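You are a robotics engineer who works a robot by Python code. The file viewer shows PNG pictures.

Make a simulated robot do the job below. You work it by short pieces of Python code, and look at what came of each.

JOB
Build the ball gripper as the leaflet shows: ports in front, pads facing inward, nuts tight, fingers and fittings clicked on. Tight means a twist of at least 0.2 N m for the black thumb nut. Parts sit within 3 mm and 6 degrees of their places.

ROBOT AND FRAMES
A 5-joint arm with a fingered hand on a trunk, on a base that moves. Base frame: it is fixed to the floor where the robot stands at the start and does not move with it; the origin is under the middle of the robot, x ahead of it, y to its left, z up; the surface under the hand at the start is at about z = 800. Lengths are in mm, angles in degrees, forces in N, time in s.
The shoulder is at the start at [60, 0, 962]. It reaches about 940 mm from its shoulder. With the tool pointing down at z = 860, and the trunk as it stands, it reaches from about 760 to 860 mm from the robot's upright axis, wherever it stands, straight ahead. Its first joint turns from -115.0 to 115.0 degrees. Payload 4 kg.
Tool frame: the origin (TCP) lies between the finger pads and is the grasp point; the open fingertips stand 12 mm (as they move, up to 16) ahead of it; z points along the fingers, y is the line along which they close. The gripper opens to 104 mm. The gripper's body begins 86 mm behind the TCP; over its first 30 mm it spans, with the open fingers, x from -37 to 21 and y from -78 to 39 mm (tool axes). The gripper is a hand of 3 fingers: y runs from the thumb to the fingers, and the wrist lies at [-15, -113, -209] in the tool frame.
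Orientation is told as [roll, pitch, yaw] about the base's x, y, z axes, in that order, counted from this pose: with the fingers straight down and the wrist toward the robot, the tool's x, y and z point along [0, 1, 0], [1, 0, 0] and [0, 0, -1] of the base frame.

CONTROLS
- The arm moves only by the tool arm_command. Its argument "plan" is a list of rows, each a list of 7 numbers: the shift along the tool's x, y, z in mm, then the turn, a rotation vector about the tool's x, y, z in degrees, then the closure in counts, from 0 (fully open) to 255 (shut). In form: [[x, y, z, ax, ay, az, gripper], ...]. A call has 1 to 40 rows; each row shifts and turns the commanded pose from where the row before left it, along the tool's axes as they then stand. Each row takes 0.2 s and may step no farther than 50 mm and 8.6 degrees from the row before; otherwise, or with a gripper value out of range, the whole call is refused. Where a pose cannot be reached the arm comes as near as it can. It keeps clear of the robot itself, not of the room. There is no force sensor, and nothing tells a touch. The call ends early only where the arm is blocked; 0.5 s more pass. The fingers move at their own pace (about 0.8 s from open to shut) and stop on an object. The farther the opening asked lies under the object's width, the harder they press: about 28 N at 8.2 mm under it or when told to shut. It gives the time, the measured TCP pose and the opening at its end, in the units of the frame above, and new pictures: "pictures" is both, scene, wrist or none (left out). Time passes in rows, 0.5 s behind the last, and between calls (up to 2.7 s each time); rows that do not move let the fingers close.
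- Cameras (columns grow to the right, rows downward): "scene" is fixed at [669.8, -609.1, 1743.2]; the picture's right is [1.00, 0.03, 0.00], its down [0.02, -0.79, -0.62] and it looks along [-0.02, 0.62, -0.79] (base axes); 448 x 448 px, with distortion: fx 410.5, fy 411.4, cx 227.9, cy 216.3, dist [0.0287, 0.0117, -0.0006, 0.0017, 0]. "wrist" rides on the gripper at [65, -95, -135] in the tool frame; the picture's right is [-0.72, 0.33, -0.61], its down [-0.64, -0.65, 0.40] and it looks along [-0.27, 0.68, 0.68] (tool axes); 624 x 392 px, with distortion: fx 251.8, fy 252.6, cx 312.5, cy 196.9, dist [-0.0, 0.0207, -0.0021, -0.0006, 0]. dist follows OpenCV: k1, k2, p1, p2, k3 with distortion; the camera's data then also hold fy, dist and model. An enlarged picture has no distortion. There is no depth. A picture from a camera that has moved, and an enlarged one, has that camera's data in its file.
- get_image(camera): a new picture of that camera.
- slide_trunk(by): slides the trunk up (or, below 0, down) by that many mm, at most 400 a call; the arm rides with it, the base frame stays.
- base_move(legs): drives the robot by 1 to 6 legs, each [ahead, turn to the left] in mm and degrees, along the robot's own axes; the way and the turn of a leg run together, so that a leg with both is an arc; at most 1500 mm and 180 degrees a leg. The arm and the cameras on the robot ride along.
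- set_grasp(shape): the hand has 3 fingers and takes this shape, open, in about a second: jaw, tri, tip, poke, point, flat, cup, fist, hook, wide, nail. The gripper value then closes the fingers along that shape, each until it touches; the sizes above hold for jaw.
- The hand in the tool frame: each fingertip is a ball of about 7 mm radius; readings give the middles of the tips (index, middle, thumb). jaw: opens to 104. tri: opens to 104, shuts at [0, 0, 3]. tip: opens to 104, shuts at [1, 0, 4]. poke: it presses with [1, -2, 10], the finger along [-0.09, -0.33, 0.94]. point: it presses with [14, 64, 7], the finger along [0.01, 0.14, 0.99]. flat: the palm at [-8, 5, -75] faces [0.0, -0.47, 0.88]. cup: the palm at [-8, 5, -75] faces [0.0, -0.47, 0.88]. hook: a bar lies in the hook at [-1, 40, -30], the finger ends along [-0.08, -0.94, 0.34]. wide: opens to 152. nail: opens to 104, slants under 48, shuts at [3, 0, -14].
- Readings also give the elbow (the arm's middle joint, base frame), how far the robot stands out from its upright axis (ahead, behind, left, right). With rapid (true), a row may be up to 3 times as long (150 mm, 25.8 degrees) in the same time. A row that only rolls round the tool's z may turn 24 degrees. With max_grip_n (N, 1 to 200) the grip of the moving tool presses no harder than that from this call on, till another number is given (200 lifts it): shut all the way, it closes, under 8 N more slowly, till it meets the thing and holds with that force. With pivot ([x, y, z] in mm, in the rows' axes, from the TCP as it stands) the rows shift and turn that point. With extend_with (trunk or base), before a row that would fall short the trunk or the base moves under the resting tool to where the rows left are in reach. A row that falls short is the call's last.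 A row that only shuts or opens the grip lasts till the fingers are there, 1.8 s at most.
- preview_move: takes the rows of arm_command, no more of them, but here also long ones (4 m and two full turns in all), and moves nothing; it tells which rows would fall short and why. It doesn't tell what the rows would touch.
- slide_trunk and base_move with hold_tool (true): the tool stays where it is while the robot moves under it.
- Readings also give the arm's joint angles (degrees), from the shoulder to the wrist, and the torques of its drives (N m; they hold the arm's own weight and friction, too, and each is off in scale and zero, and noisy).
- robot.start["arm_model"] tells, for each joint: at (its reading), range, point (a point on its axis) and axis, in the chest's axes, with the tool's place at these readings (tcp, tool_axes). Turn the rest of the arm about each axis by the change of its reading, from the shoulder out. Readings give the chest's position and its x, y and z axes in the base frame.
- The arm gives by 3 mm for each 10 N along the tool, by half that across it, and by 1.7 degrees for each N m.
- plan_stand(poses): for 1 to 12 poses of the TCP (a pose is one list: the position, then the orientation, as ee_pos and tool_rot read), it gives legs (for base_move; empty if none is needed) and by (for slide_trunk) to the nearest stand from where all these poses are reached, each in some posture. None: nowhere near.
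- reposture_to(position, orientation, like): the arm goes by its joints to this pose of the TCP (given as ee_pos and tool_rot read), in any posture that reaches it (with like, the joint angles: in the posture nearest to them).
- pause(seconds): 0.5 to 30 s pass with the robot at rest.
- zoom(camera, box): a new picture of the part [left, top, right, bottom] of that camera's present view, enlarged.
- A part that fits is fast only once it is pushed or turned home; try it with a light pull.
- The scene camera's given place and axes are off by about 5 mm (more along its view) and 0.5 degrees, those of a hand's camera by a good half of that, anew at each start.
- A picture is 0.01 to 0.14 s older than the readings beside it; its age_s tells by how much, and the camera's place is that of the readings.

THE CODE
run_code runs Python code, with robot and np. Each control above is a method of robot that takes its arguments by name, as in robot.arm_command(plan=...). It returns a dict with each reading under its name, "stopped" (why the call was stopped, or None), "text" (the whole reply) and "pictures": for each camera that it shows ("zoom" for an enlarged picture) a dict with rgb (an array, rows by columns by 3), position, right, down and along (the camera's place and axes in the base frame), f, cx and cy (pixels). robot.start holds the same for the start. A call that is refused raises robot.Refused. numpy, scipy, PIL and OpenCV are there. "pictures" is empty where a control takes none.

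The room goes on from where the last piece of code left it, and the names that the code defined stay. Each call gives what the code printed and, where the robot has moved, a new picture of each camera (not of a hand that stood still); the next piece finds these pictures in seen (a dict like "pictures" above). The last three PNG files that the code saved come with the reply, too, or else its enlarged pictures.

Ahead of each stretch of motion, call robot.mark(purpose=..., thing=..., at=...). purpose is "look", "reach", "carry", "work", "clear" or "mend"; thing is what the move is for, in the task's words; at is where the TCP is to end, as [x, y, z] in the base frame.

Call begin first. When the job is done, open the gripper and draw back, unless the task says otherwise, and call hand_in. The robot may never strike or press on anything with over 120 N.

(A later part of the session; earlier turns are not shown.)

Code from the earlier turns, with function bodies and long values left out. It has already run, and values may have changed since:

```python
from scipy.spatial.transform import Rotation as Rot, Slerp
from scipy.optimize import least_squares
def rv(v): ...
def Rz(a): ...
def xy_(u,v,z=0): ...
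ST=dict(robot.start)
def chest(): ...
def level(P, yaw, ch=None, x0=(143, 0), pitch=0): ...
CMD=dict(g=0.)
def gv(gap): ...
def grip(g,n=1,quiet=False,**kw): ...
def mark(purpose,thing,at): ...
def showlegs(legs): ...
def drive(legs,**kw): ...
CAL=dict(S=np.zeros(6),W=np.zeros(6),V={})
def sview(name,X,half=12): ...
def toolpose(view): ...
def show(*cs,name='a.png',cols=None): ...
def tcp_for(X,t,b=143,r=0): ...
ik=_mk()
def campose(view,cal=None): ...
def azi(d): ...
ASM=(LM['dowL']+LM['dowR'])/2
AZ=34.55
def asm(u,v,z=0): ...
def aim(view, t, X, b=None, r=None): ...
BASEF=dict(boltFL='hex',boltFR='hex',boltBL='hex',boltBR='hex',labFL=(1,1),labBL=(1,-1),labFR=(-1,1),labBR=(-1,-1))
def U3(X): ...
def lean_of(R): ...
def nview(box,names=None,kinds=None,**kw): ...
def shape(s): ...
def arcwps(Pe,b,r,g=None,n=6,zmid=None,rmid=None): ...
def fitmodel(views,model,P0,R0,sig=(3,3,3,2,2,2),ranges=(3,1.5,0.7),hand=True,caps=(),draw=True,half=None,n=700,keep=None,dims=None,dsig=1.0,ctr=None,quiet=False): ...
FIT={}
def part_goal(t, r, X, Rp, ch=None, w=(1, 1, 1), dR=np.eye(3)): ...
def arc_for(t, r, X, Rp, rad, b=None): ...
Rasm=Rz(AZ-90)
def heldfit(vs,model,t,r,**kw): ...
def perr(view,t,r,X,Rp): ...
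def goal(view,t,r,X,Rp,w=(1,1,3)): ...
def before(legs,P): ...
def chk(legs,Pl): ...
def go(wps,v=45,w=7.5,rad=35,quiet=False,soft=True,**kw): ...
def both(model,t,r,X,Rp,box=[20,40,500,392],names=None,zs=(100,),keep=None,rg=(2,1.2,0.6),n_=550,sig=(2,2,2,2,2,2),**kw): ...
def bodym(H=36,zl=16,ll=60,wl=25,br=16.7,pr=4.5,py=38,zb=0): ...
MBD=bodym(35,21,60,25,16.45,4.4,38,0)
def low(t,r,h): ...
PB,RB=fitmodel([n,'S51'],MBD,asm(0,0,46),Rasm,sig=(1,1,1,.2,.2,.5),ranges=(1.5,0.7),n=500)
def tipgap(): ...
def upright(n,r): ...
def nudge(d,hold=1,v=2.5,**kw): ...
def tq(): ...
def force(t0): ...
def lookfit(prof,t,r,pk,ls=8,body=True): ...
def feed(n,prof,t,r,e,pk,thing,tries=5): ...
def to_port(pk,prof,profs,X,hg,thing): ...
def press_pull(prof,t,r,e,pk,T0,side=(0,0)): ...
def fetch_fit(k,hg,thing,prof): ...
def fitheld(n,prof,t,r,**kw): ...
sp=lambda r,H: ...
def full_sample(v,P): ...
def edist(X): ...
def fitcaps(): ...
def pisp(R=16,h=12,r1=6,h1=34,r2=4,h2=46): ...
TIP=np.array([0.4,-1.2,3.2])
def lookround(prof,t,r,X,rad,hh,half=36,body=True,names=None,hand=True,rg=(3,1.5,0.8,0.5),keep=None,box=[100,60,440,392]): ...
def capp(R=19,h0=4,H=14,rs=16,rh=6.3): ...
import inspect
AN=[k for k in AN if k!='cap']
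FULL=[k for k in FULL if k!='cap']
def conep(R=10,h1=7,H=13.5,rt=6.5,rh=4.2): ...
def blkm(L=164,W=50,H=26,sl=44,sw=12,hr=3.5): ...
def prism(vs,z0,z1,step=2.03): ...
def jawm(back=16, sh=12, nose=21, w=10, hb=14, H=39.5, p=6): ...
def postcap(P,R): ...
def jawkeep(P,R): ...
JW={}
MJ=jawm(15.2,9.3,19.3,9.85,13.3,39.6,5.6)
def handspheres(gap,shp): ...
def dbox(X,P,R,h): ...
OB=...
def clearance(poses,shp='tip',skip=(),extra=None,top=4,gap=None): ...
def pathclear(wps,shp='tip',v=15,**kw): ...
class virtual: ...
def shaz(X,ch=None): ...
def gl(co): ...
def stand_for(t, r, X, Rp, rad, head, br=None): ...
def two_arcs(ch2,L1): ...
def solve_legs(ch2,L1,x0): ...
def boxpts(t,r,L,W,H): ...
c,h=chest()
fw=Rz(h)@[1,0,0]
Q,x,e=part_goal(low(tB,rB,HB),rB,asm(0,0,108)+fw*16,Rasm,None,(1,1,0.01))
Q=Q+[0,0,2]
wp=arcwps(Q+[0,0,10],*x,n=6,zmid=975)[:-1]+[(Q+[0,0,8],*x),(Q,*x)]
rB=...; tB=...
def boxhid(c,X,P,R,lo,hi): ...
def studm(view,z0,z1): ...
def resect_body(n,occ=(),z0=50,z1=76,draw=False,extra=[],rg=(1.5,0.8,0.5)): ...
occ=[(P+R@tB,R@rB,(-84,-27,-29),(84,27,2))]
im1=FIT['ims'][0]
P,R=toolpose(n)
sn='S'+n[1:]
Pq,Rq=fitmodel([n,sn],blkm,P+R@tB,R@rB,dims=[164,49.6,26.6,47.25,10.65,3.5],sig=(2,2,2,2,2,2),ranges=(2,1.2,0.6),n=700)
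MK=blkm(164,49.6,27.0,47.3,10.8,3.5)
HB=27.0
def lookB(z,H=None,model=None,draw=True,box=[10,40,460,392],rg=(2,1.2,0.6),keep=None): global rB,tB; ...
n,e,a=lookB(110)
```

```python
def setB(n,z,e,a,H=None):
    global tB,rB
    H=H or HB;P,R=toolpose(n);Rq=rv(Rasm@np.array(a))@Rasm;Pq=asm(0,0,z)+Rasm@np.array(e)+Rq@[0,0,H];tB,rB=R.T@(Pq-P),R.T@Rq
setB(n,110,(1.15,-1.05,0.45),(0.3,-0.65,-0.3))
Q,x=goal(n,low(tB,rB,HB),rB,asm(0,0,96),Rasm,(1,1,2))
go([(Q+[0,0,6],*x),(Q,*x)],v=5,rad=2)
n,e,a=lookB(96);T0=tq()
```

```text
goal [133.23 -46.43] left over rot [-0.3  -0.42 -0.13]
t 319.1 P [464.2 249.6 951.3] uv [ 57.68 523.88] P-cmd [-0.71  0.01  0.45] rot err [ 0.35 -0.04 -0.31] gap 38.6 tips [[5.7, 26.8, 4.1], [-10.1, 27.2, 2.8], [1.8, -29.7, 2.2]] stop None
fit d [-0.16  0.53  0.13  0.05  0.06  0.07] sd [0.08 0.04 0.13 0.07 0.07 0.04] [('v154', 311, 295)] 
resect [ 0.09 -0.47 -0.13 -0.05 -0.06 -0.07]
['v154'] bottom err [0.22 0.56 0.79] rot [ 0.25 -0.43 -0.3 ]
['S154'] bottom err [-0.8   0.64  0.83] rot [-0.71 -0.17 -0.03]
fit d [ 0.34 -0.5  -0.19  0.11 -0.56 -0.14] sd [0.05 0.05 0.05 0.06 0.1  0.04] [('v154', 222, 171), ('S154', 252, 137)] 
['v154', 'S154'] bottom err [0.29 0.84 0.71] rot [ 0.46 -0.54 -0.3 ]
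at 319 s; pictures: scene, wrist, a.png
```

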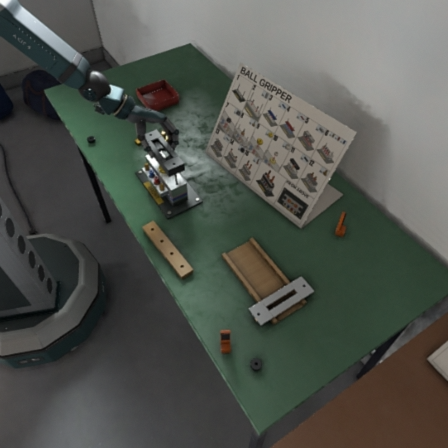

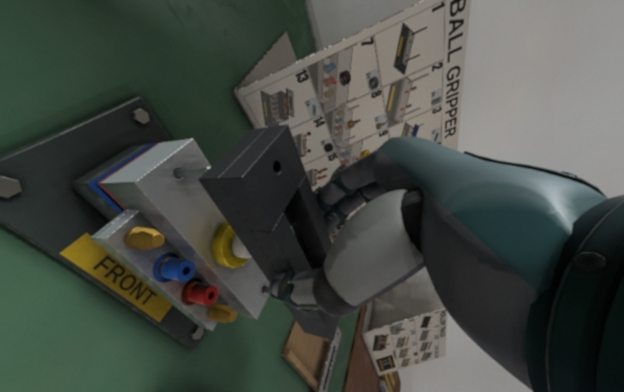

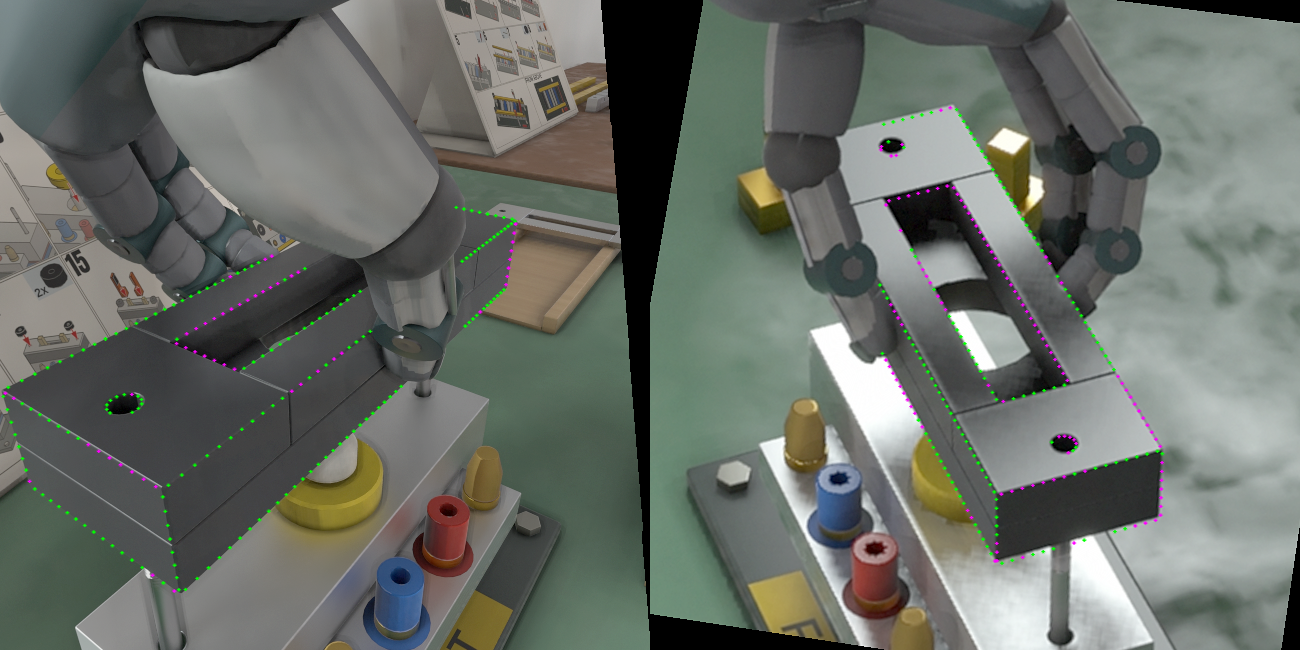

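```python
Q=CMD['P']+xy_(0.1,-0.35,-10.5)
go([(Q+[0,0,8.5],),(Q,)],v=3,rad=1)
print('force',force(T0))
n,e,a=lookB(86)
```

```text
t 320.4 P [464.7 249.6 938.1] uv [ 57.96 524.3 ] P-cmd [ 0.02  0.29 -2.25] rot err [ 0.35 -0.04 -0.12] gap 38.6 tips [[5.7, 26.8, 4.1], [-10.1, 27.2, 2.8], [1.8, -29.7, 2.2]] stop None
force [ 0.6   0.73 -1.22]
fit d [ 0.01  1.21 -0.53  0.03  0.04  0.07] sd [0.09 0.05 0.15 0.07 0.08 0.04] [('v155', 266, 250)] 
resect [-0.05 -1.17  0.53 -0.03 -0.04 -0.07]
['v155'] bottom err [ 0.29  0.14 -1.04] rot [ 0.23 -0.45 -0.33]
['S155'] bottom err [-0.83  0.29 -1.13] rot [-0.61 -0.1  -0.05]
fit d [-0.05 -0.04  0.06 -0.07  0.14 -0.06] sd [0.05 0.05 0.06 0.06 0.1  0.04] [('v155', 224, 183), ('S155', 257, 161)] 
['v155', 'S155'] bottom err [ 0.36  0.28 -1.09] rot [ 0.28 -0.54 -0.38]
at 320 s; pictures: scene, wrist, a.png
```

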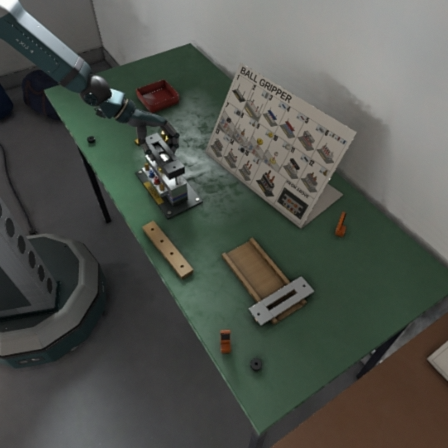

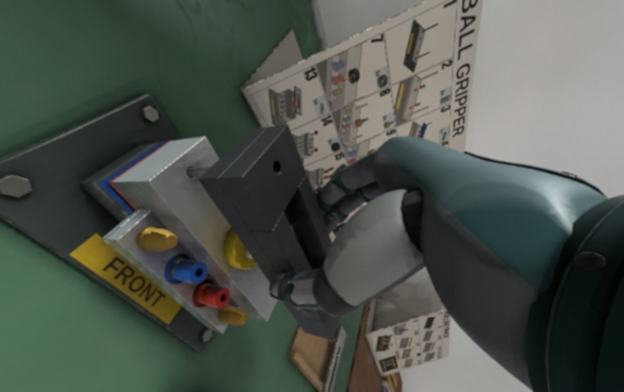

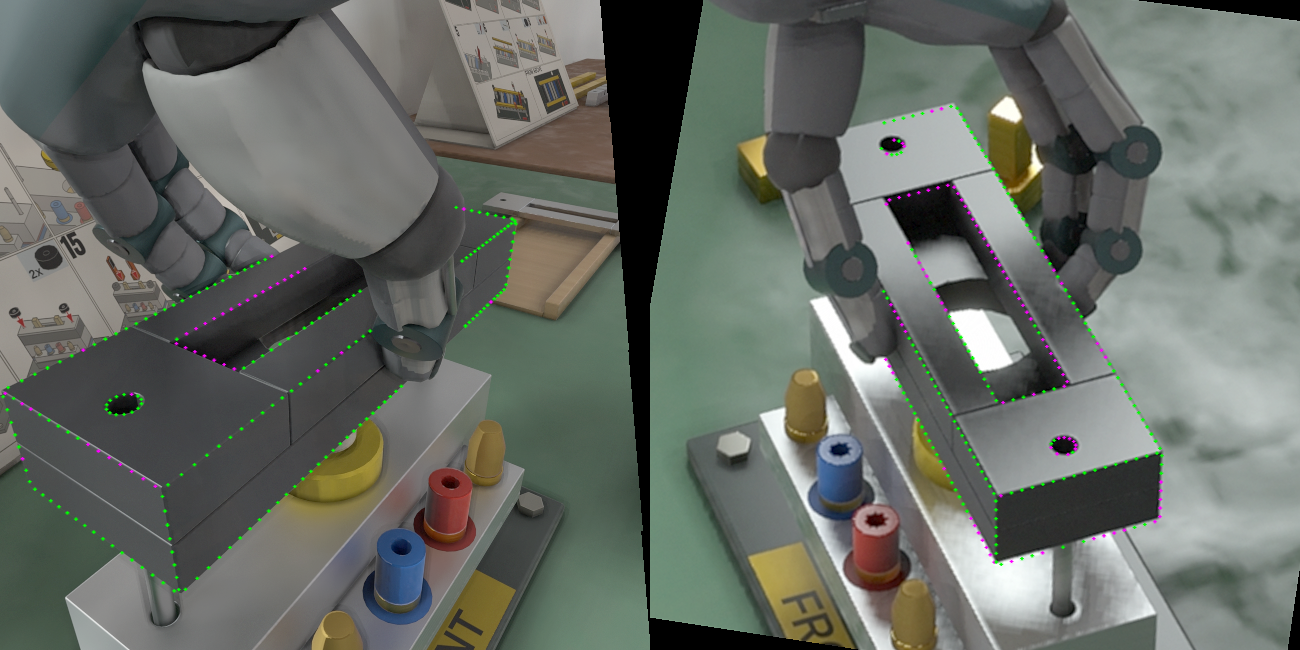

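```python
T0=tq()
go([(CMD['P']+[0,0,-25.5],)],v=6)
print('force',force(T0))
n,e,a=lookB(59)
```

```text
t 321.9 P [464.3 248.6 912.9] uv [ 58.56 523.4 ] P-cmd [-0.38 -0.71 -1.95] rot err [ 0.18 -0.15 -0.31] gap 38.6 tips [[5.7, 26.8, 4.1], [-10.1, 27.2, 2.8], [1.8, -29.7, 2.2]] stop None
force [ 0.96  0.73 -0.54]
fit d [-0.66  0.57  0.88 -0.    0.15 -0.04] sd [0.13 0.05 0.23 0.09 0.1  0.05] [('v156', 236, 186)] 
resect [ 0.58 -0.57 -0.89  0.   -0.15  0.04]
['v156'] bottom err [ 1.01  0.12 -1.26] rot [ 0.33 -1.03 -0.17]
['S156'] bottom err [-1.78  0.28 -1.1 ] rot [-0.5  -0.79  0.01]
fit d [ 0.22  0.1  -0.17 -0.42 -0.14  0.14] sd [0.06 0.05 0.06 0.07 0.1  0.05] [('v156', 223, 164), ('S156', 255, 144)] 
['v156', 'S156'] bottom err [ 1.12  0.47 -1.51] rot [ 0.26 -1.09 -0.27]
at 322 s; pictures: scene, wrist, a.png
```

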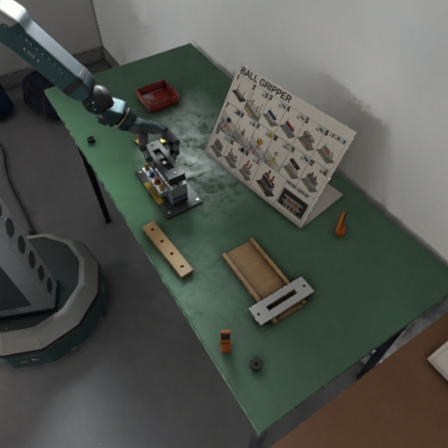

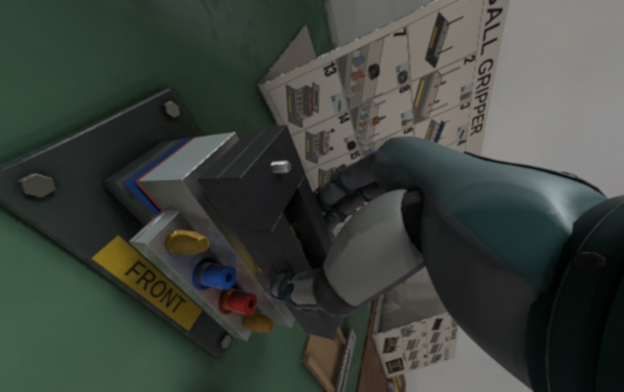

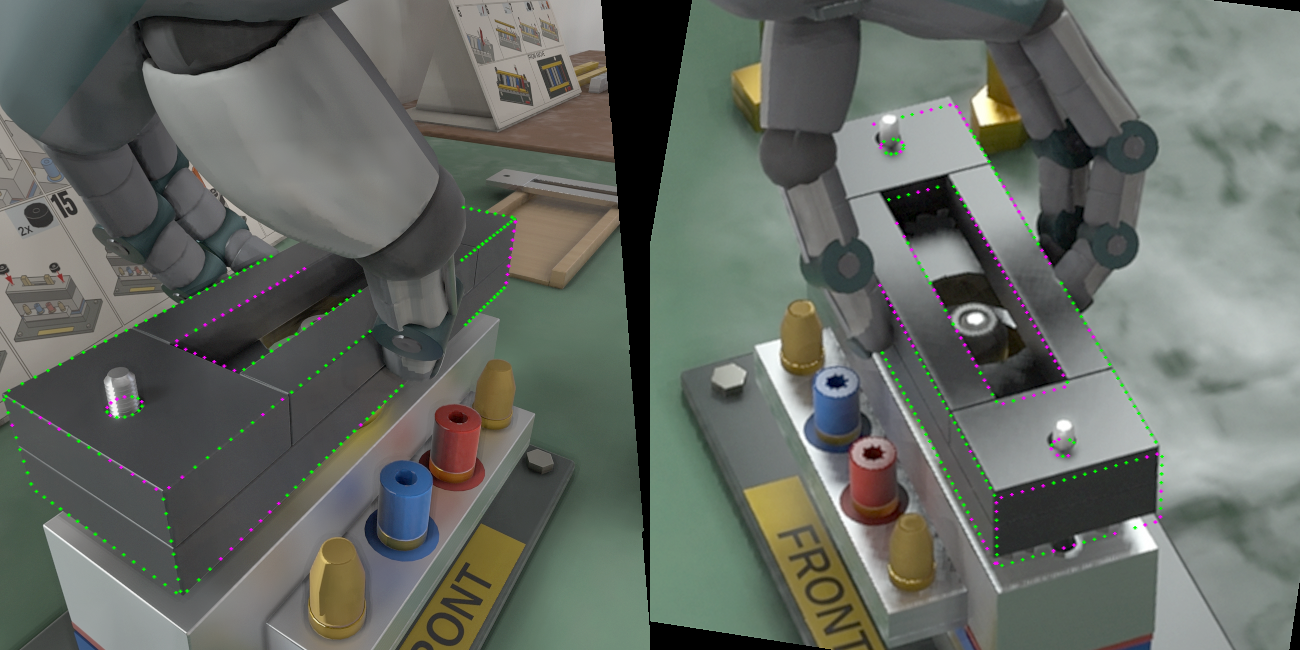

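```python
go([(CMD['P']+[0,0,-13],)],v=3.5)
print('force',force(T0))
n=nview([10,40,460,392],['boltFL','boltBL','boltFR','labFL','labBL','labFR']);sn='S'+n[1:];sview(sn,[asm(s*90,0,z) for s in(-1,1) for z in(40,90)],8)
P,R=toolpose(n);Pq,Rq=fitmodel([n,sn],MK,asm(0,0,46.5+HB),Rasm,sig=(1,1,2,1,1,.5),ranges=(2,1.2,0.6),n=650)
print(Rasm.T@(Pq-ASM),Rasm.T@Rot.from_matrix(Rq@Rasm.T).as_rotvec(degrees=True))
```

```text
t 323.2 P [463.6 248.6 903.3] uv [ 58.16 522.82] P-cmd [-1.08 -0.71  1.45] rot err [ 0.12 -0.07 -0.11] gap 38.5 tips [[6.7, 28.0, 4.7], [-10.1, 28.1, 4.0], [1.8, -29.7, 2.2]] stop None
force [ 0.73  0.94 -0.49]
resect [ 0.42 -0.81 -0.9   0.02 -0.01  0.01] {'boltFL': 0.06, 'boltBL': 0.05, 'boltFR': 0.06, 'labFL': 0.06, 'labBL': 0.07, 'labFR': 0.18}
fit d [-0.06  0.26  1.62 -0.27  0.03 -0.29] sd [0.05 0.05 0.06 0.07 0.11 0.05] [('v157', 223, 150), ('S157', 254, 171)] 
[-0.25  0.1  75.12] [-0.18 -0.21 -0.29]
at 323 s; pictures: scene, wrist, a.png
```

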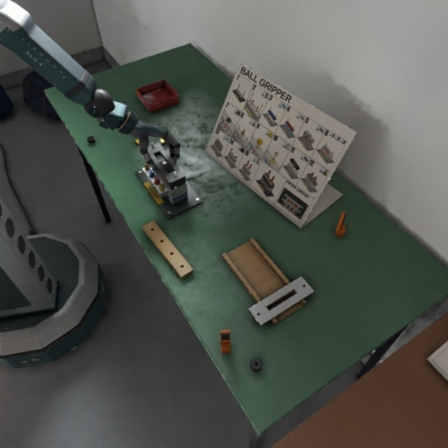

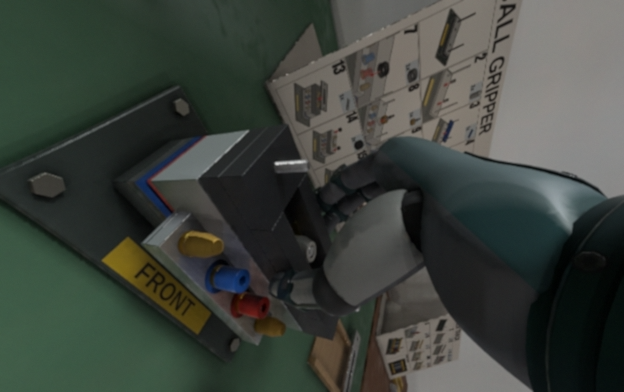

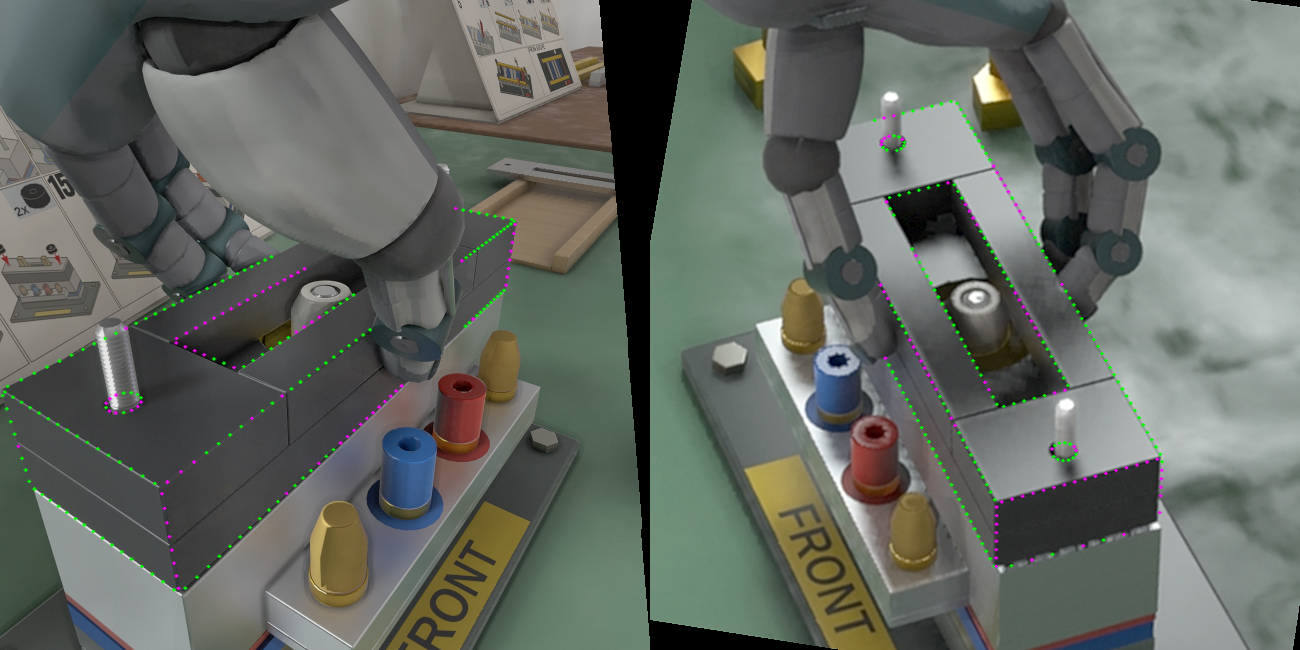

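```python
nudge([0,0,-3.2],v=1.6)
print('force',force(T0),ST['ee_pos'])
n=nview([10,40,460,392],['boltFL','boltBL','boltFR','labFL','labBL','labFR']);sn='S'+n[1:];sview(sn,[asm(s*90,0,z) for s in(-1,1) for z in(40,90)],8)
P,R=toolpose(n);Pq,Rq=fitmodel([n,sn],MK,asm(0,0,46.5+HB),Rasm,sig=(1,1,2,1,1,.5),ranges=(2,1.2,0.6),n=650)
print(Rasm.T@(Pq-ASM),Rasm.T@Rot.from_matrix(Rq@Rasm.T).as_rotvec(degrees=True))
```

```text
force [1.46 0.4  3.34] [464.9, 250.0, 899.8]
resect [ 0.24 -1.28  0.42  0.03 -0.01 -0.  ] {'boltFL': 0.08, 'boltBL': 0.13, 'boltFR': 0.05, 'labFL': 0.08, 'labBL': 0.07, 'labFR': 0.08}
fit d [ 0.02  0.62 -0.16 -0.06  0.03 -0.34] sd [0.05 0.05 0.05 0.07 0.1  0.04] [('v158', 222, 174), ('S158', 266, 209)] 
[-0.5   0.37 73.34] [-0.06 -0.03 -0.34]
at 324 s; pictures: scene, wrist, a.png
```

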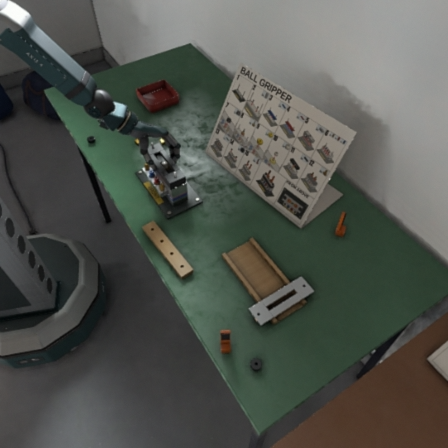

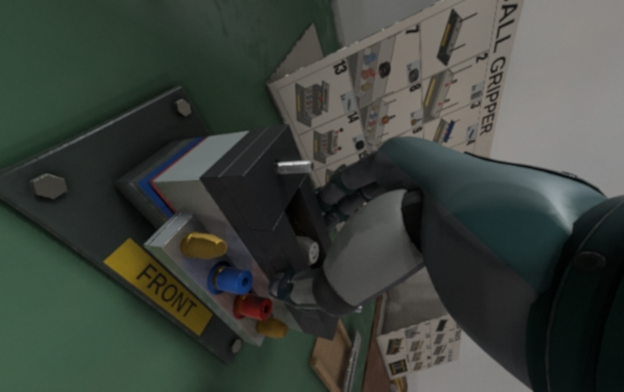

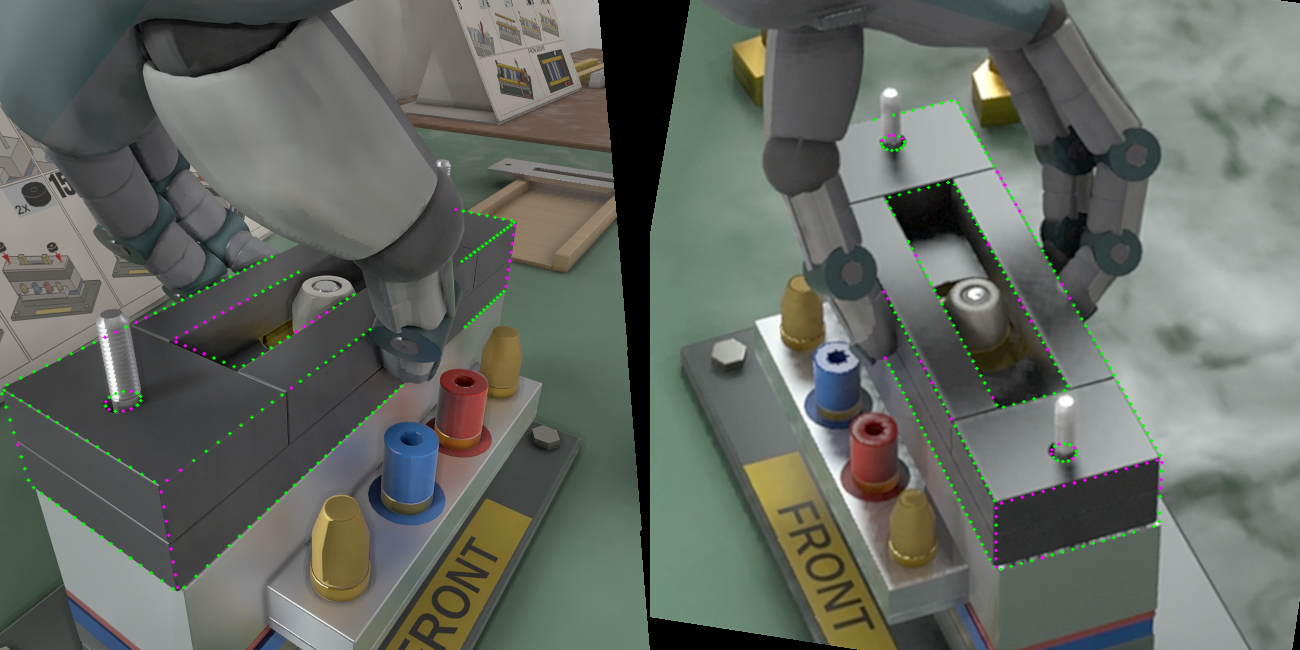

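```python
PK,RK=Pq.copy(),Rq.copy()
OB['stack']=(asm(0,0,23.3),Rasm,np.array([82,25,50.]));OB.pop('cone')
P0=CMD['P'].copy()
mark('clear','black block',P0+[0,0,62])
grip(gv(64),quiet=True)
go([(P0+[0,0,25],),(P0+xy_(-22,8,66),None,CMD['r']*0.7)],v=30,quiet=True)
PJ,RJ=JW['jawB'];HG=31.5
Xg=PJ+[0,0,HG];yawJ=azi(RJ[:,1])
print('closing line',yawJ-AZ,shaz(Xg))
br=level(Xg,yawJ);Pg=tcp_for(Xg,TIP,*br);br=level(Pg,yawJ);Pg=tcp_for(Xg,TIP,*br);print(br,lean_of(ik(Pg,*br)[1]))
mark('reach','brass jaw',Pg)
shape('tip')
wp=[(xy_(-60,570,968),140,5,gv(60)),(Pg+xy_(12,-6,75),*br,gv(30)),(Pg+[0,0,24],*br,gv(28))]
if pathclear(wp,'tip')>6:
    go(wp,v=40,max_grip_n=13)
    n=nview([200,150,400,350]);P1,R1=fitmodel([n],MJ,PJ,RJ,sig=(1.5,1.5,0.7,.05,.05,1),ranges=(3,1.5,0.7),keep=jawkeep(PJ,RJ),n=600,half=34)
    P,R=toolpose(n);print('pinch in jaw frame',R1.T@(P+R@TIP-P1),'closing line',R1.T@R[:,1])
```

```text
closing line -53.47321645554217 (np.float64(-18.5), 639)
[135.03  41.05] 27.667640813858885
clearance [('jawB', (13.8, 'thumb')), ('studL', (28.1, 'thumb')), ('jawA', (42.0, 'thumb2')), ('stack', (42.1, 'thumb'))]
t 331.2 P [428.5 447.8 859.3] uv [-125.81  606.88] P-cmd [-0.4  -2.47 -0.35] rot err [ 0.19 -0.17 -0.28] gap 29.5 tips [[-0.1, 20.9, 4.1], [-8.7, -3.1, -47.4], [0.4, -21.8, 3.3]] stop None
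fit d [-0.84  0.71  0.32 -0.    0.01  0.28] sd [0.29 0.08 0.59 0.05 0.05 0.51] [('v159', 49, 42)] 
pinch in jaw frame [ 2.83  2.13 55.  ] closing line [0.01 1.   0.  ]
at 331 s; pictures: scene, wrist, a.png
```

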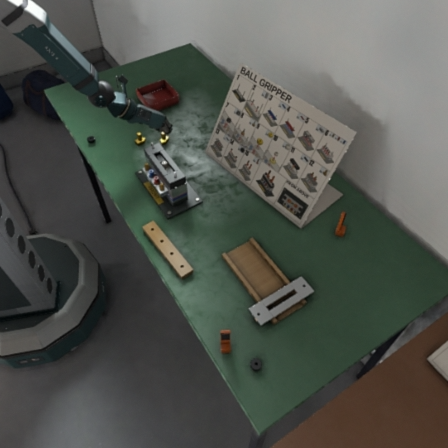

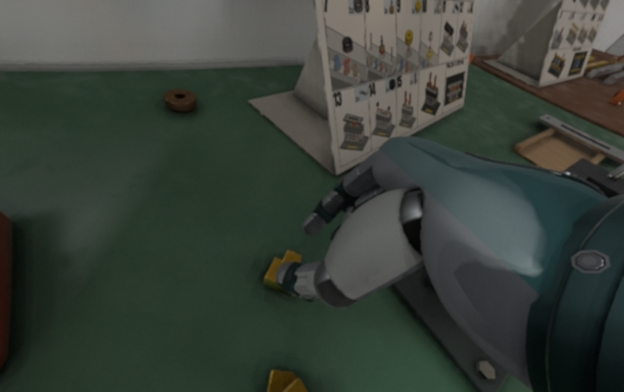

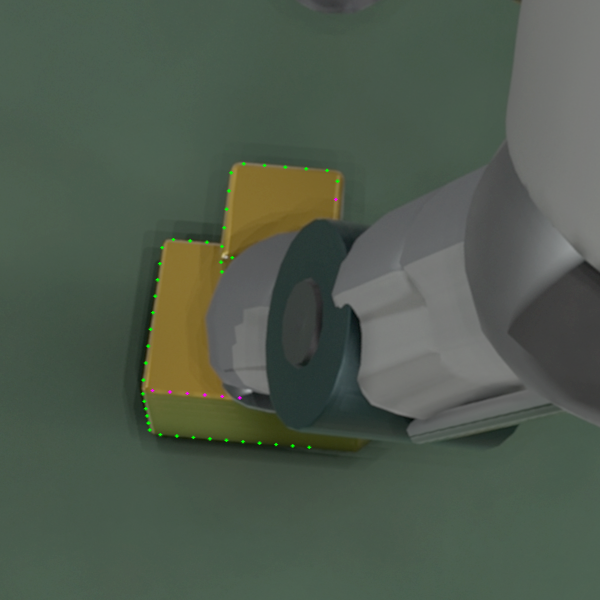

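```python
Q=aim(n,TIP,P1+[0,0,HG]);Q=CMD['P']+(Q-CMD['P'])*[0.85,0.85,1]
go([(Q+[0,0,14],),(Q,)],v=10,rad=4)
def jawlook(Pj,Rj,sig=(1.5,1.5,0.7,.05,.05,1),scene=True):
    n=nview([200,150,400,350]);vs=[n]
    if scene:sn='S'+n[1:];sview(sn,[Pj,Pj+[0,0,40]],14);vs.append(sn)
    P1,R1=fitmodel(vs,MJ,Pj,Rj,sig=sig,ranges=(2.5,1.2,0.6),keep=jawkeep(Pj,Rj),n=550,half=36)
    P,R=toolpose(n);print('pinch in jaw frame',R1.T@(P+R@TIP-P1),'closing line',R1.T@R[:,1]);return n,P1,R1
n,P1,R1=jawlook(P1,R1)
```

```text
t 332.4 P [427.4 452.5 833.5] uv [-130.3   608.64] P-cmd [-0.55 -0.63 -2.65] rot err [ 0.09 -0.14 -0.25] gap 29.8 tips [[-0.1, 20.9, 4.1], [-8.7, -2.8, -47.2], [0.4, -21.8, 3.3]] stop None
fit d [ 0.58  0.72 -1.77 -0.    0.01 -0.02] sd [0.06 0.06 0.1  0.05 0.05 0.3 ] [('v160', 64, 55), ('S160', 73, 57)] 
pinch in jaw frame [ 0.08 -1.04 31.6 ] closing line [0. 1. 0.]
at 332 s; pictures: scene, wrist, a.png
```

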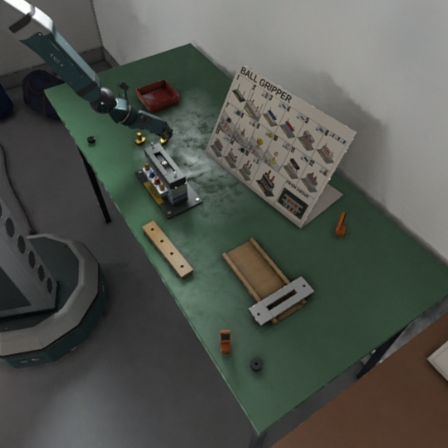

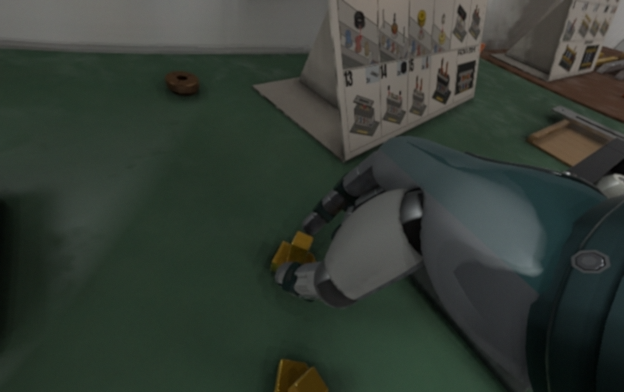

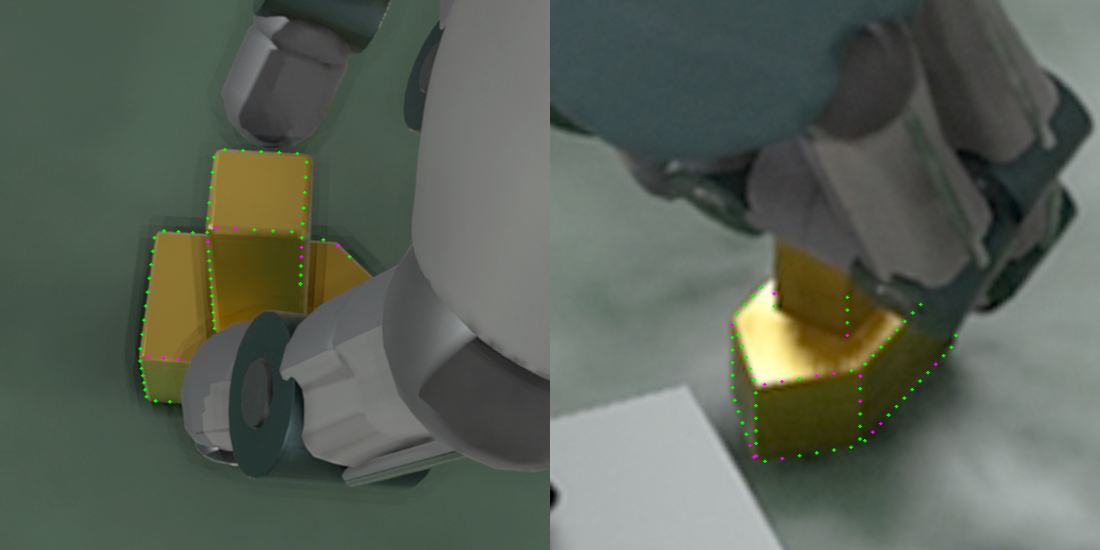

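```python
grip(255,max_grip_n=12);print(tipgap())
n,P2,R2=jawlook(P1,R1,sig=(1.5,1.5,0.5,1.5,1.5,3))
P,R=toolpose(n);tJ,rJ=R.T@(P2-P),R.T@R2;print(tJ,Rot.from_matrix(R2@R1.T).as_rotvec(degrees=True))
```

```text
t 334.3 P [427.3 452.3 833.4] uv [-130.2   608.45] P-cmd [-0.65 -0.83 -2.75] rot err [ 0.09 -0.14 -0.25] gap 8.8 tips [[1.8, 9.4, 4.6], [-8.7, -2.1, -52.5], [-0.6, -11.5, 2.2]] stop None
20.9
fit d [-0.58  0.86  0.19 -0.21 -0.68  7.68] sd [0.07 0.11 0.1  0.25 0.25 0.28] [('v161', 57, 51), ('S161', 71, 56)] 
pinch in jaw frame [ 0.85  0.06 31.3 ] closing line [ 0.14  0.99 -0.01]
[-13.46  -1.08  31.28] [-0.21 -0.68  7.68]
at 334 s; pictures: scene, wrist, a.png
```

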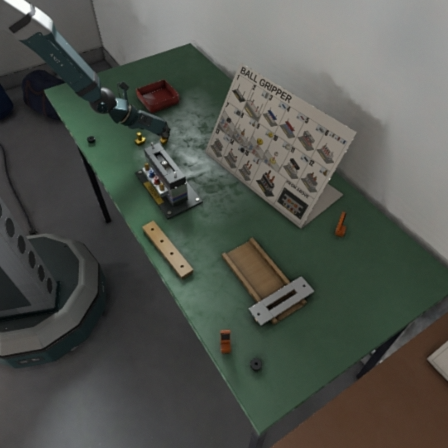

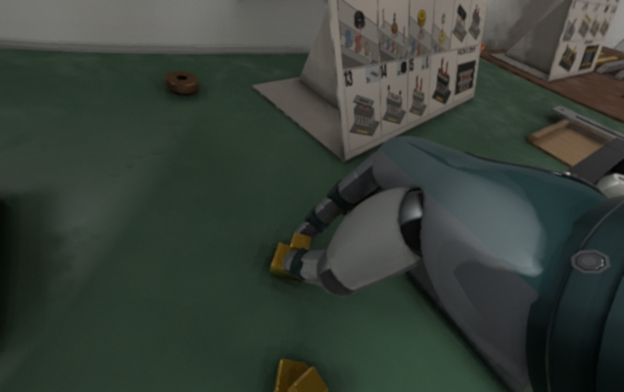

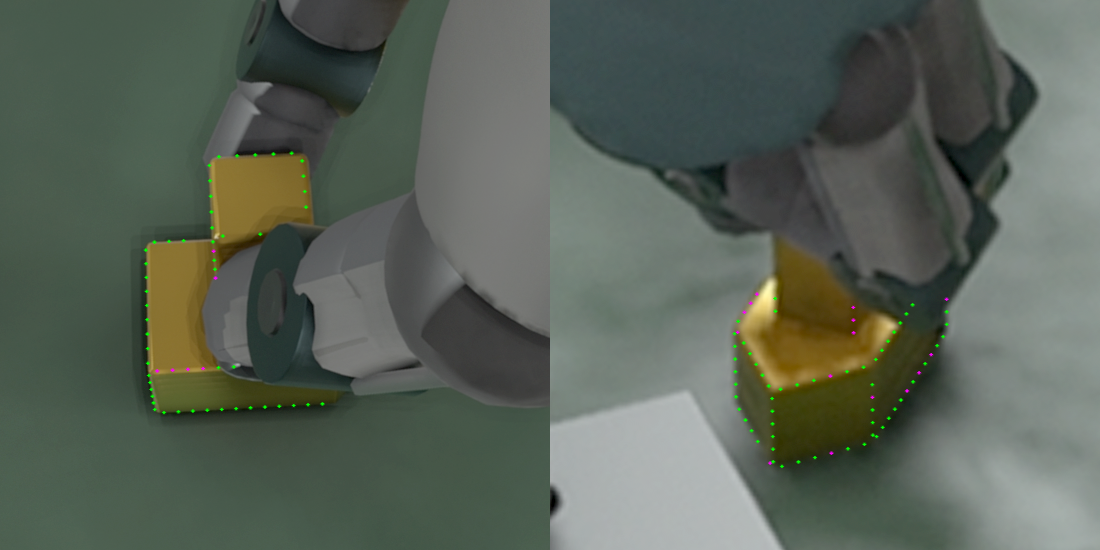

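```python
ZS=46.5+12.0
XJL=PK+RK@[-30.7,0,0];XJL[2]=ASM[2]+ZS;RJL=RK.copy()
XJR=PK+RK@[30.7,0,0];XJR[2]=ASM[2]+ZS;RJR=RK@Rz(180)
OB.pop('jawB');AN=[k for k in AN if k!='jawB'];FULL=[k for k in FULL if k!='jawB']
s=least_squares(arc_for(tJ,rJ,XJL,RJL,570),[-620,58]);legs=[list(s.x)];print(legs)
with virtual(legs):
    Q,x,e=part_goal(tJ,rJ,XJL+[0,0,52],RJL);print(x,e,ik(Q,*x)[0])
Pl,_=before(legs,Q);print(U3(Pl));chk(legs,Pl)
def jawpts(t,r):return np.array([t+r@[x,y,0] for x,y in((-15,-10),(-15,10),(9,10),(9,-10),(19,0),(0,0))])
P0=CMD['P'].copy();wp=[(P0+[0,0,60],),(P0*0.7+Pl*0.3+[0,0,85],),(Pl,)]
mark('carry','brass jaw',XJL+[0,0,34])
if pathclear(wp,'tip',extra=jawpts(tJ,rJ),gap=10,skip=('table',))>8:
    go(wp,v=35);print(tipgap())
    n=nview([200,150,400,350]);sn='S'+n[1:];P,R=toolpose(n);sview(sn,[P+R@tJ,P],14)
    t2,r2=heldfit([n,sn],MJ,tJ,rJ,sig=(1.5,1.5,1.5,3,3,4),ranges=(3,1.5,0.7),keep=jawkeep(P+R@tJ,R@rJ),n=550,half=36);print(t2,Rot.from_matrix(R@r2@rJ.T@R.T).as_rotvec(degrees=True),(R@r2)[:,2])
```

```text
[[np.float64(-648.4107512139742), np.float64(57.271344370617726)]]
[135.49  41.32] [-0.11 -0.17 -0.19] [101.56  24.86 119.04  -8.4   41.32]
[-44.18 495.27 979.71]
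max v chest 292.0 column 291.0
hand [(-15, 496), (12, 505), (34, 523)]
end [340.61  48.9 ] heading 124.9 shoulder [291.41  14.57]
clearance [('studL', (35.8, 'part')), ('jawA', (37.6, 'thenar')), ('stack', (39.7, 'part')), ('ports', (69.2, 'part'))]
t 336.8 P [382.6 315.9 979.3] uv [-43.2  494.28] P-cmd [-0.26 -1.37 -0.41] rot err [-0.07 -0.19  0.19] gap 8.9 tips [[3.1, 10.5, 4.3], [-8.9, -1.1, -59.8], [0.6, -11.2, 2.0]] stop None
21.7
fit d [-0.13  0.81  0.8   0.21  0.65 -0.95] sd [0.09 0.12 0.1  0.28 0.3  0.3 ] [('v162', 59, 46), ('S162', 68, 51)] 
[-12.53  -1.61  30.86] [ 0.21  0.65 -0.95] [0. 0. 1.]
at 337 s; pictures: scene, wrist, a.png
```

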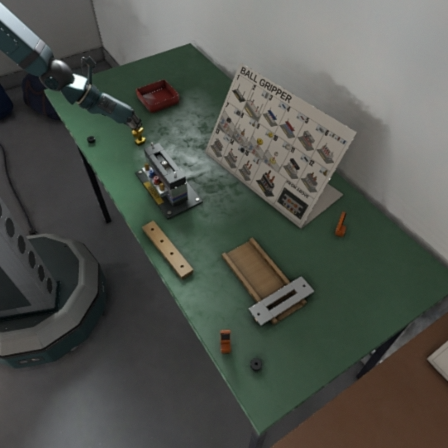

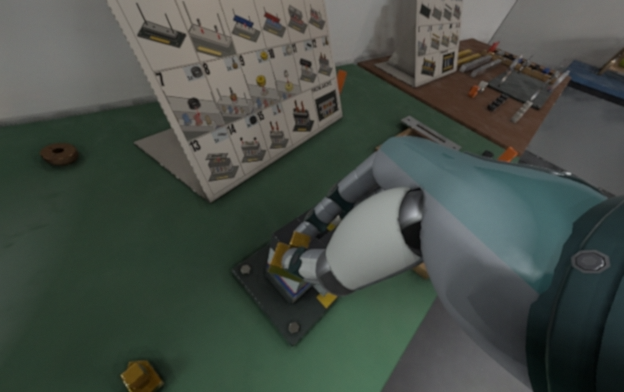

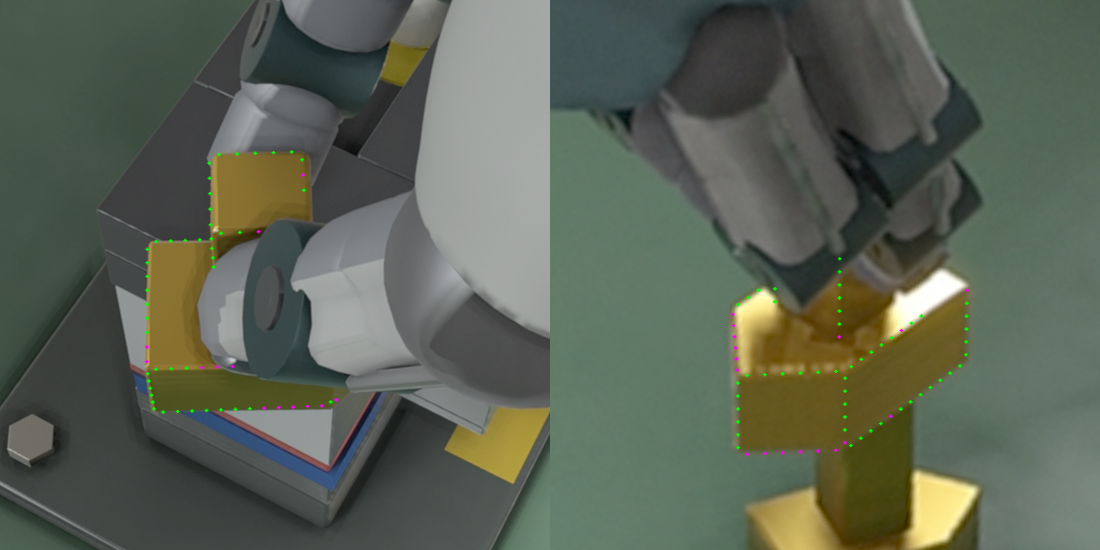

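```python
tJ,rJ=t2,r2
s=least_squares(arc_for(tJ,rJ,XJL,RJL,570),[-620,58]);legs=[[s.x[0]*0.983,s.x[1]*1.01]];print(legs);showlegs(legs)
drive(legs)
Q,x,e=part_goal(tJ,rJ,XJL+[0,0,19],RJL,None,(1,1,0.01));print(x,Rasm.T@e,ik(Q,*x)[0])
```

```text
[[np.float64(-647.3911605557505), np.float64(58.60222182677785)]]
max v chest 301.0 column 300.0
hand [(-20, 497), (2, 506), (20, 523)]
end [337.67  55.75] heading 126.2 shoulder [289.27  20.28]
base [331.82  47.61] 1132.3 heading 124.81
t 340.4 P [444.5 275.8 980.3] uv [ 24.93 522.52] P-cmd [0. 0. 0.] rot err [-0.11  0.    0.1 ] gap 9.1 tips [[0.9, 10.1, 4.5], [-8.9, -1.1, -59.8], [2.1, -9.8, 1.9]] stop None
[134.84  41.3 ] [ 0.   -0.   -2.07] [102.41  29.22 120.28 -14.66  41.3 ]
at 340 s; pictures: scene, wrist
```

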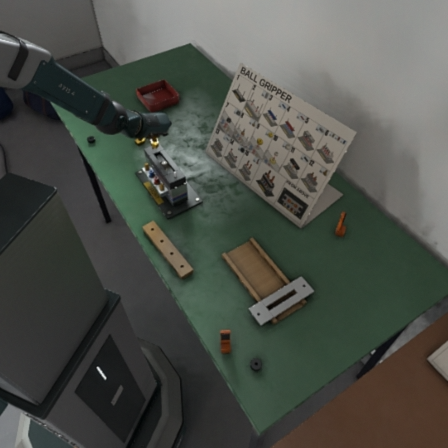

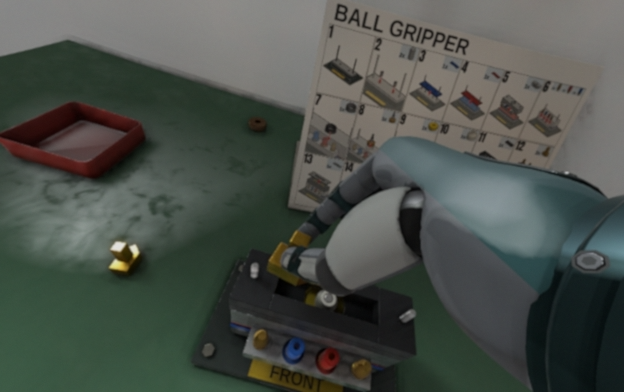

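```python
NF=['boltFL','boltFR','labFL','labFR','studL','studR','pB','pR','jawA']
def lookJ(X,Rp,blk=False,sig=(1.2,1.2,1.2,2,2,2.5),names=None,rg=(2.5,1.2,0.6),slot=False):
    global tJ,rJ,PK,RK
    n=nview([100,150,440,392],names or NF);sn='S'+n[1:];P,R=toolpose(n);sview(sn,[P+R@tJ,P,asm(-90,0,70),asm(90,0,70)],12)
    Pj,Rj=P+R@tJ,R@rJ
    if blk:
        k=lambda v,Xm:~boxhid(campose(v)[0],PK+Xm@RK.T,Pj,Rj,(-17,-12,-1),(21,12,42))
        PK,RK=fitmodel([n,sn],MK,PK,RK,sig=(.7,.7,.2,.1,.1,.4),ranges=(1.5,0.8,0.5),keep=k,n=550);FIT['blk']=FIT['ims'];print('block',Rasm.T@(PK-ASM),azi(RK[:,0])-AZ+90)
    k0=jawkeep(Pj,Rj)
    def k(v,Xm):
        ok=k0(v,Xm)
        if slot:
            c=campose(v)[0];Xw=Pj+Xm@Rj.T
            for lo,hi in(((-82,-25,-27),(82,-10.5,0.3)),((-82,10.5,-27),(82,25,0.3)),((-82,-25,-27),(-47,25,0.3)),((47,-25,-27),(82,25,0.3))):ok&=~boxhid(c,Xw,PK,RK,lo,hi)
        return ok
    tJ,rJ=heldfit([n,sn],MJ,tJ,rJ,sig=sig,ranges=rg,keep=k,n=550,half=38)
    if blk:show(*FIT['ims'],*FIT['blk'],cols=2)
    e,a=perr(n,tJ,rJ,X,Rp);return n,e,a
n,e,a=lookJ(XJL,RJL,blk=True)
```

```text
resect [-0.72  0.24 -0.76 -0.05 -0.06 -0.08] {'boltFL': 0.07, 'labFL': 0.14, 'studL': 0.26, 'studR': 0.03, 'pB': 0.15, 'pR': 0.15, 'jawA': 0.11}
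fit d [-0.55  0.18  0.12 -0.07 -0.16 -0.22] sd [0.04 0.05 0.07 0.06 0.07 0.03] [('v163', 234, 200), ('S163', 297, 139)] 
block [-0.96  0.02 73.46] -0.5662653396784663
fit d [-1.78  0.14  0.35  0.23  2.98 -4.2 ] sd [0.11 0.13 0.19 0.35 0.32 0.4 ] [('v163', 65, 45), ('S163', 86, 51)] 
v163 part error uvz [-11.38  -3.15  53.26] rot [-2.22  1.46 -5.13]
at 340 s; pictures: a.png
```

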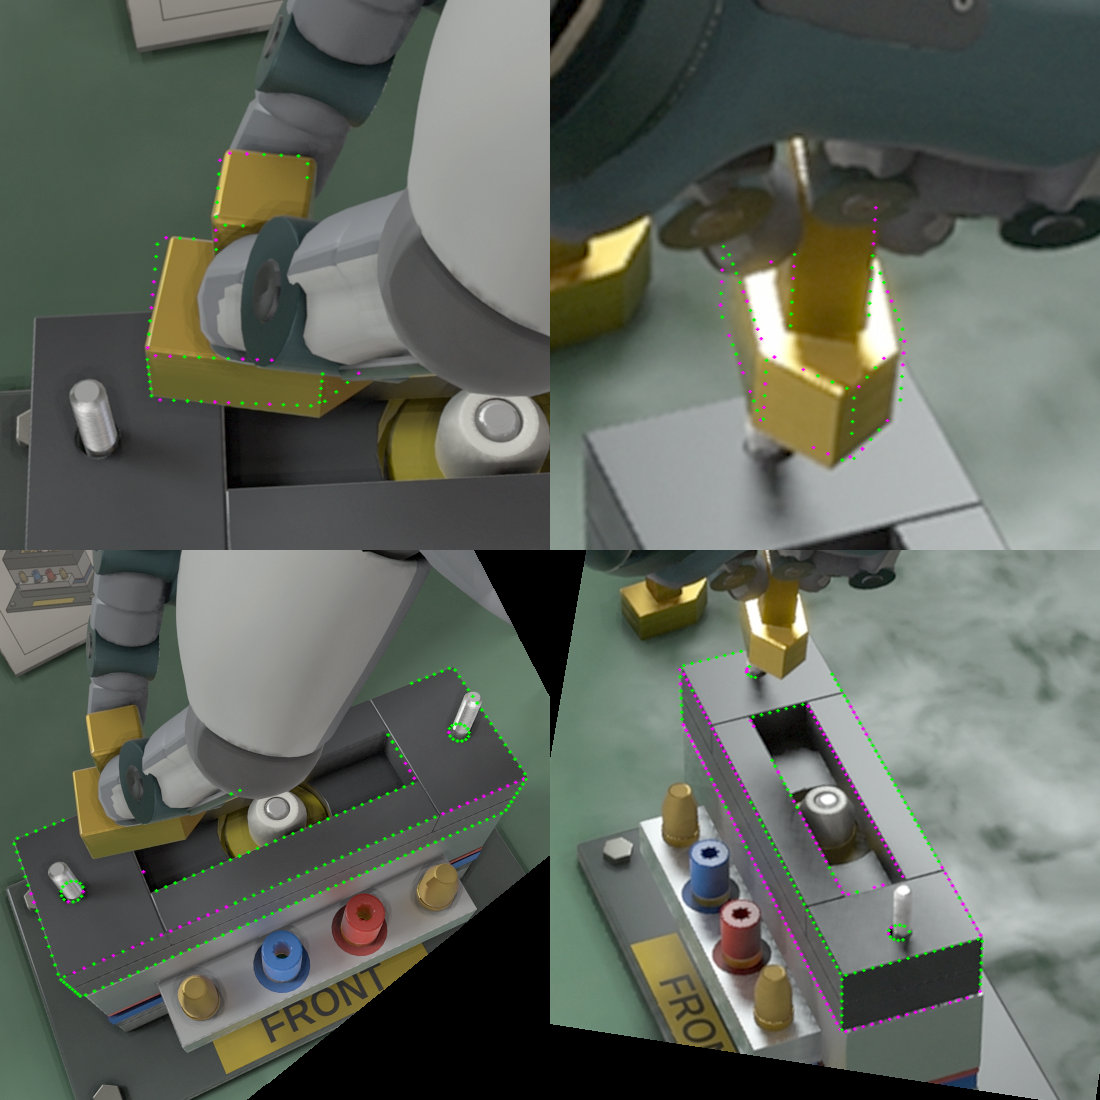

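```python
P,R=toolpose(n);sn='S'+n[1:]
best=[]
for yw in(-6,-10,-14):
    Rj=Rz(yw)@RJL;Pj=P+R@TIP-Rj@[0,0,31]
    Pj,Rj=fitmodel([n,sn],MJ,Pj,Rj,sig=(2,2,1.5,4,4,5),ranges=(3,2,1.2,0.6),keep=jawkeep(Pj,Rj),n=550,half=38)
    print(Rasm.T@(Pj-XJL),Rasm.T@Rot.from_matrix(Rj@RJL.T).as_rotvec(degrees=True));best.append((Pj,Rj,FIT['ims']))
show(*best[1][2],*best[2][2],cols=2)
```

```text
fit d [-2.87  0.15  0.01 -2.61  4.35 -5.4 ] sd [0.07 0.11 0.13 0.26 0.24 0.28] [('v163', 70, 50), ('S163', 96, 82)] 
[-10.65  -4.    52.42] [ -5.08   0.05 -11.39]
fit d [-2.88  0.15  0.03 -2.45  4.45 -1.39] sd [0.07 0.11 0.13 0.26 0.24 0.27] [('v163', 70, 51), ('S163', 99, 84)] 
[-10.65  -4.01  52.44] [ -5.09   0.06 -11.38]
fit d [-2.88  0.14  0.   -2.32  4.54  2.57] sd [0.07 0.11 0.13 0.26 0.24 0.28] [('v163', 69, 50), ('S163', 100, 85)] 
[-10.65  -4.    52.42] [ -5.11   0.04 -11.42]
at 340 s; pictures: a.png
```

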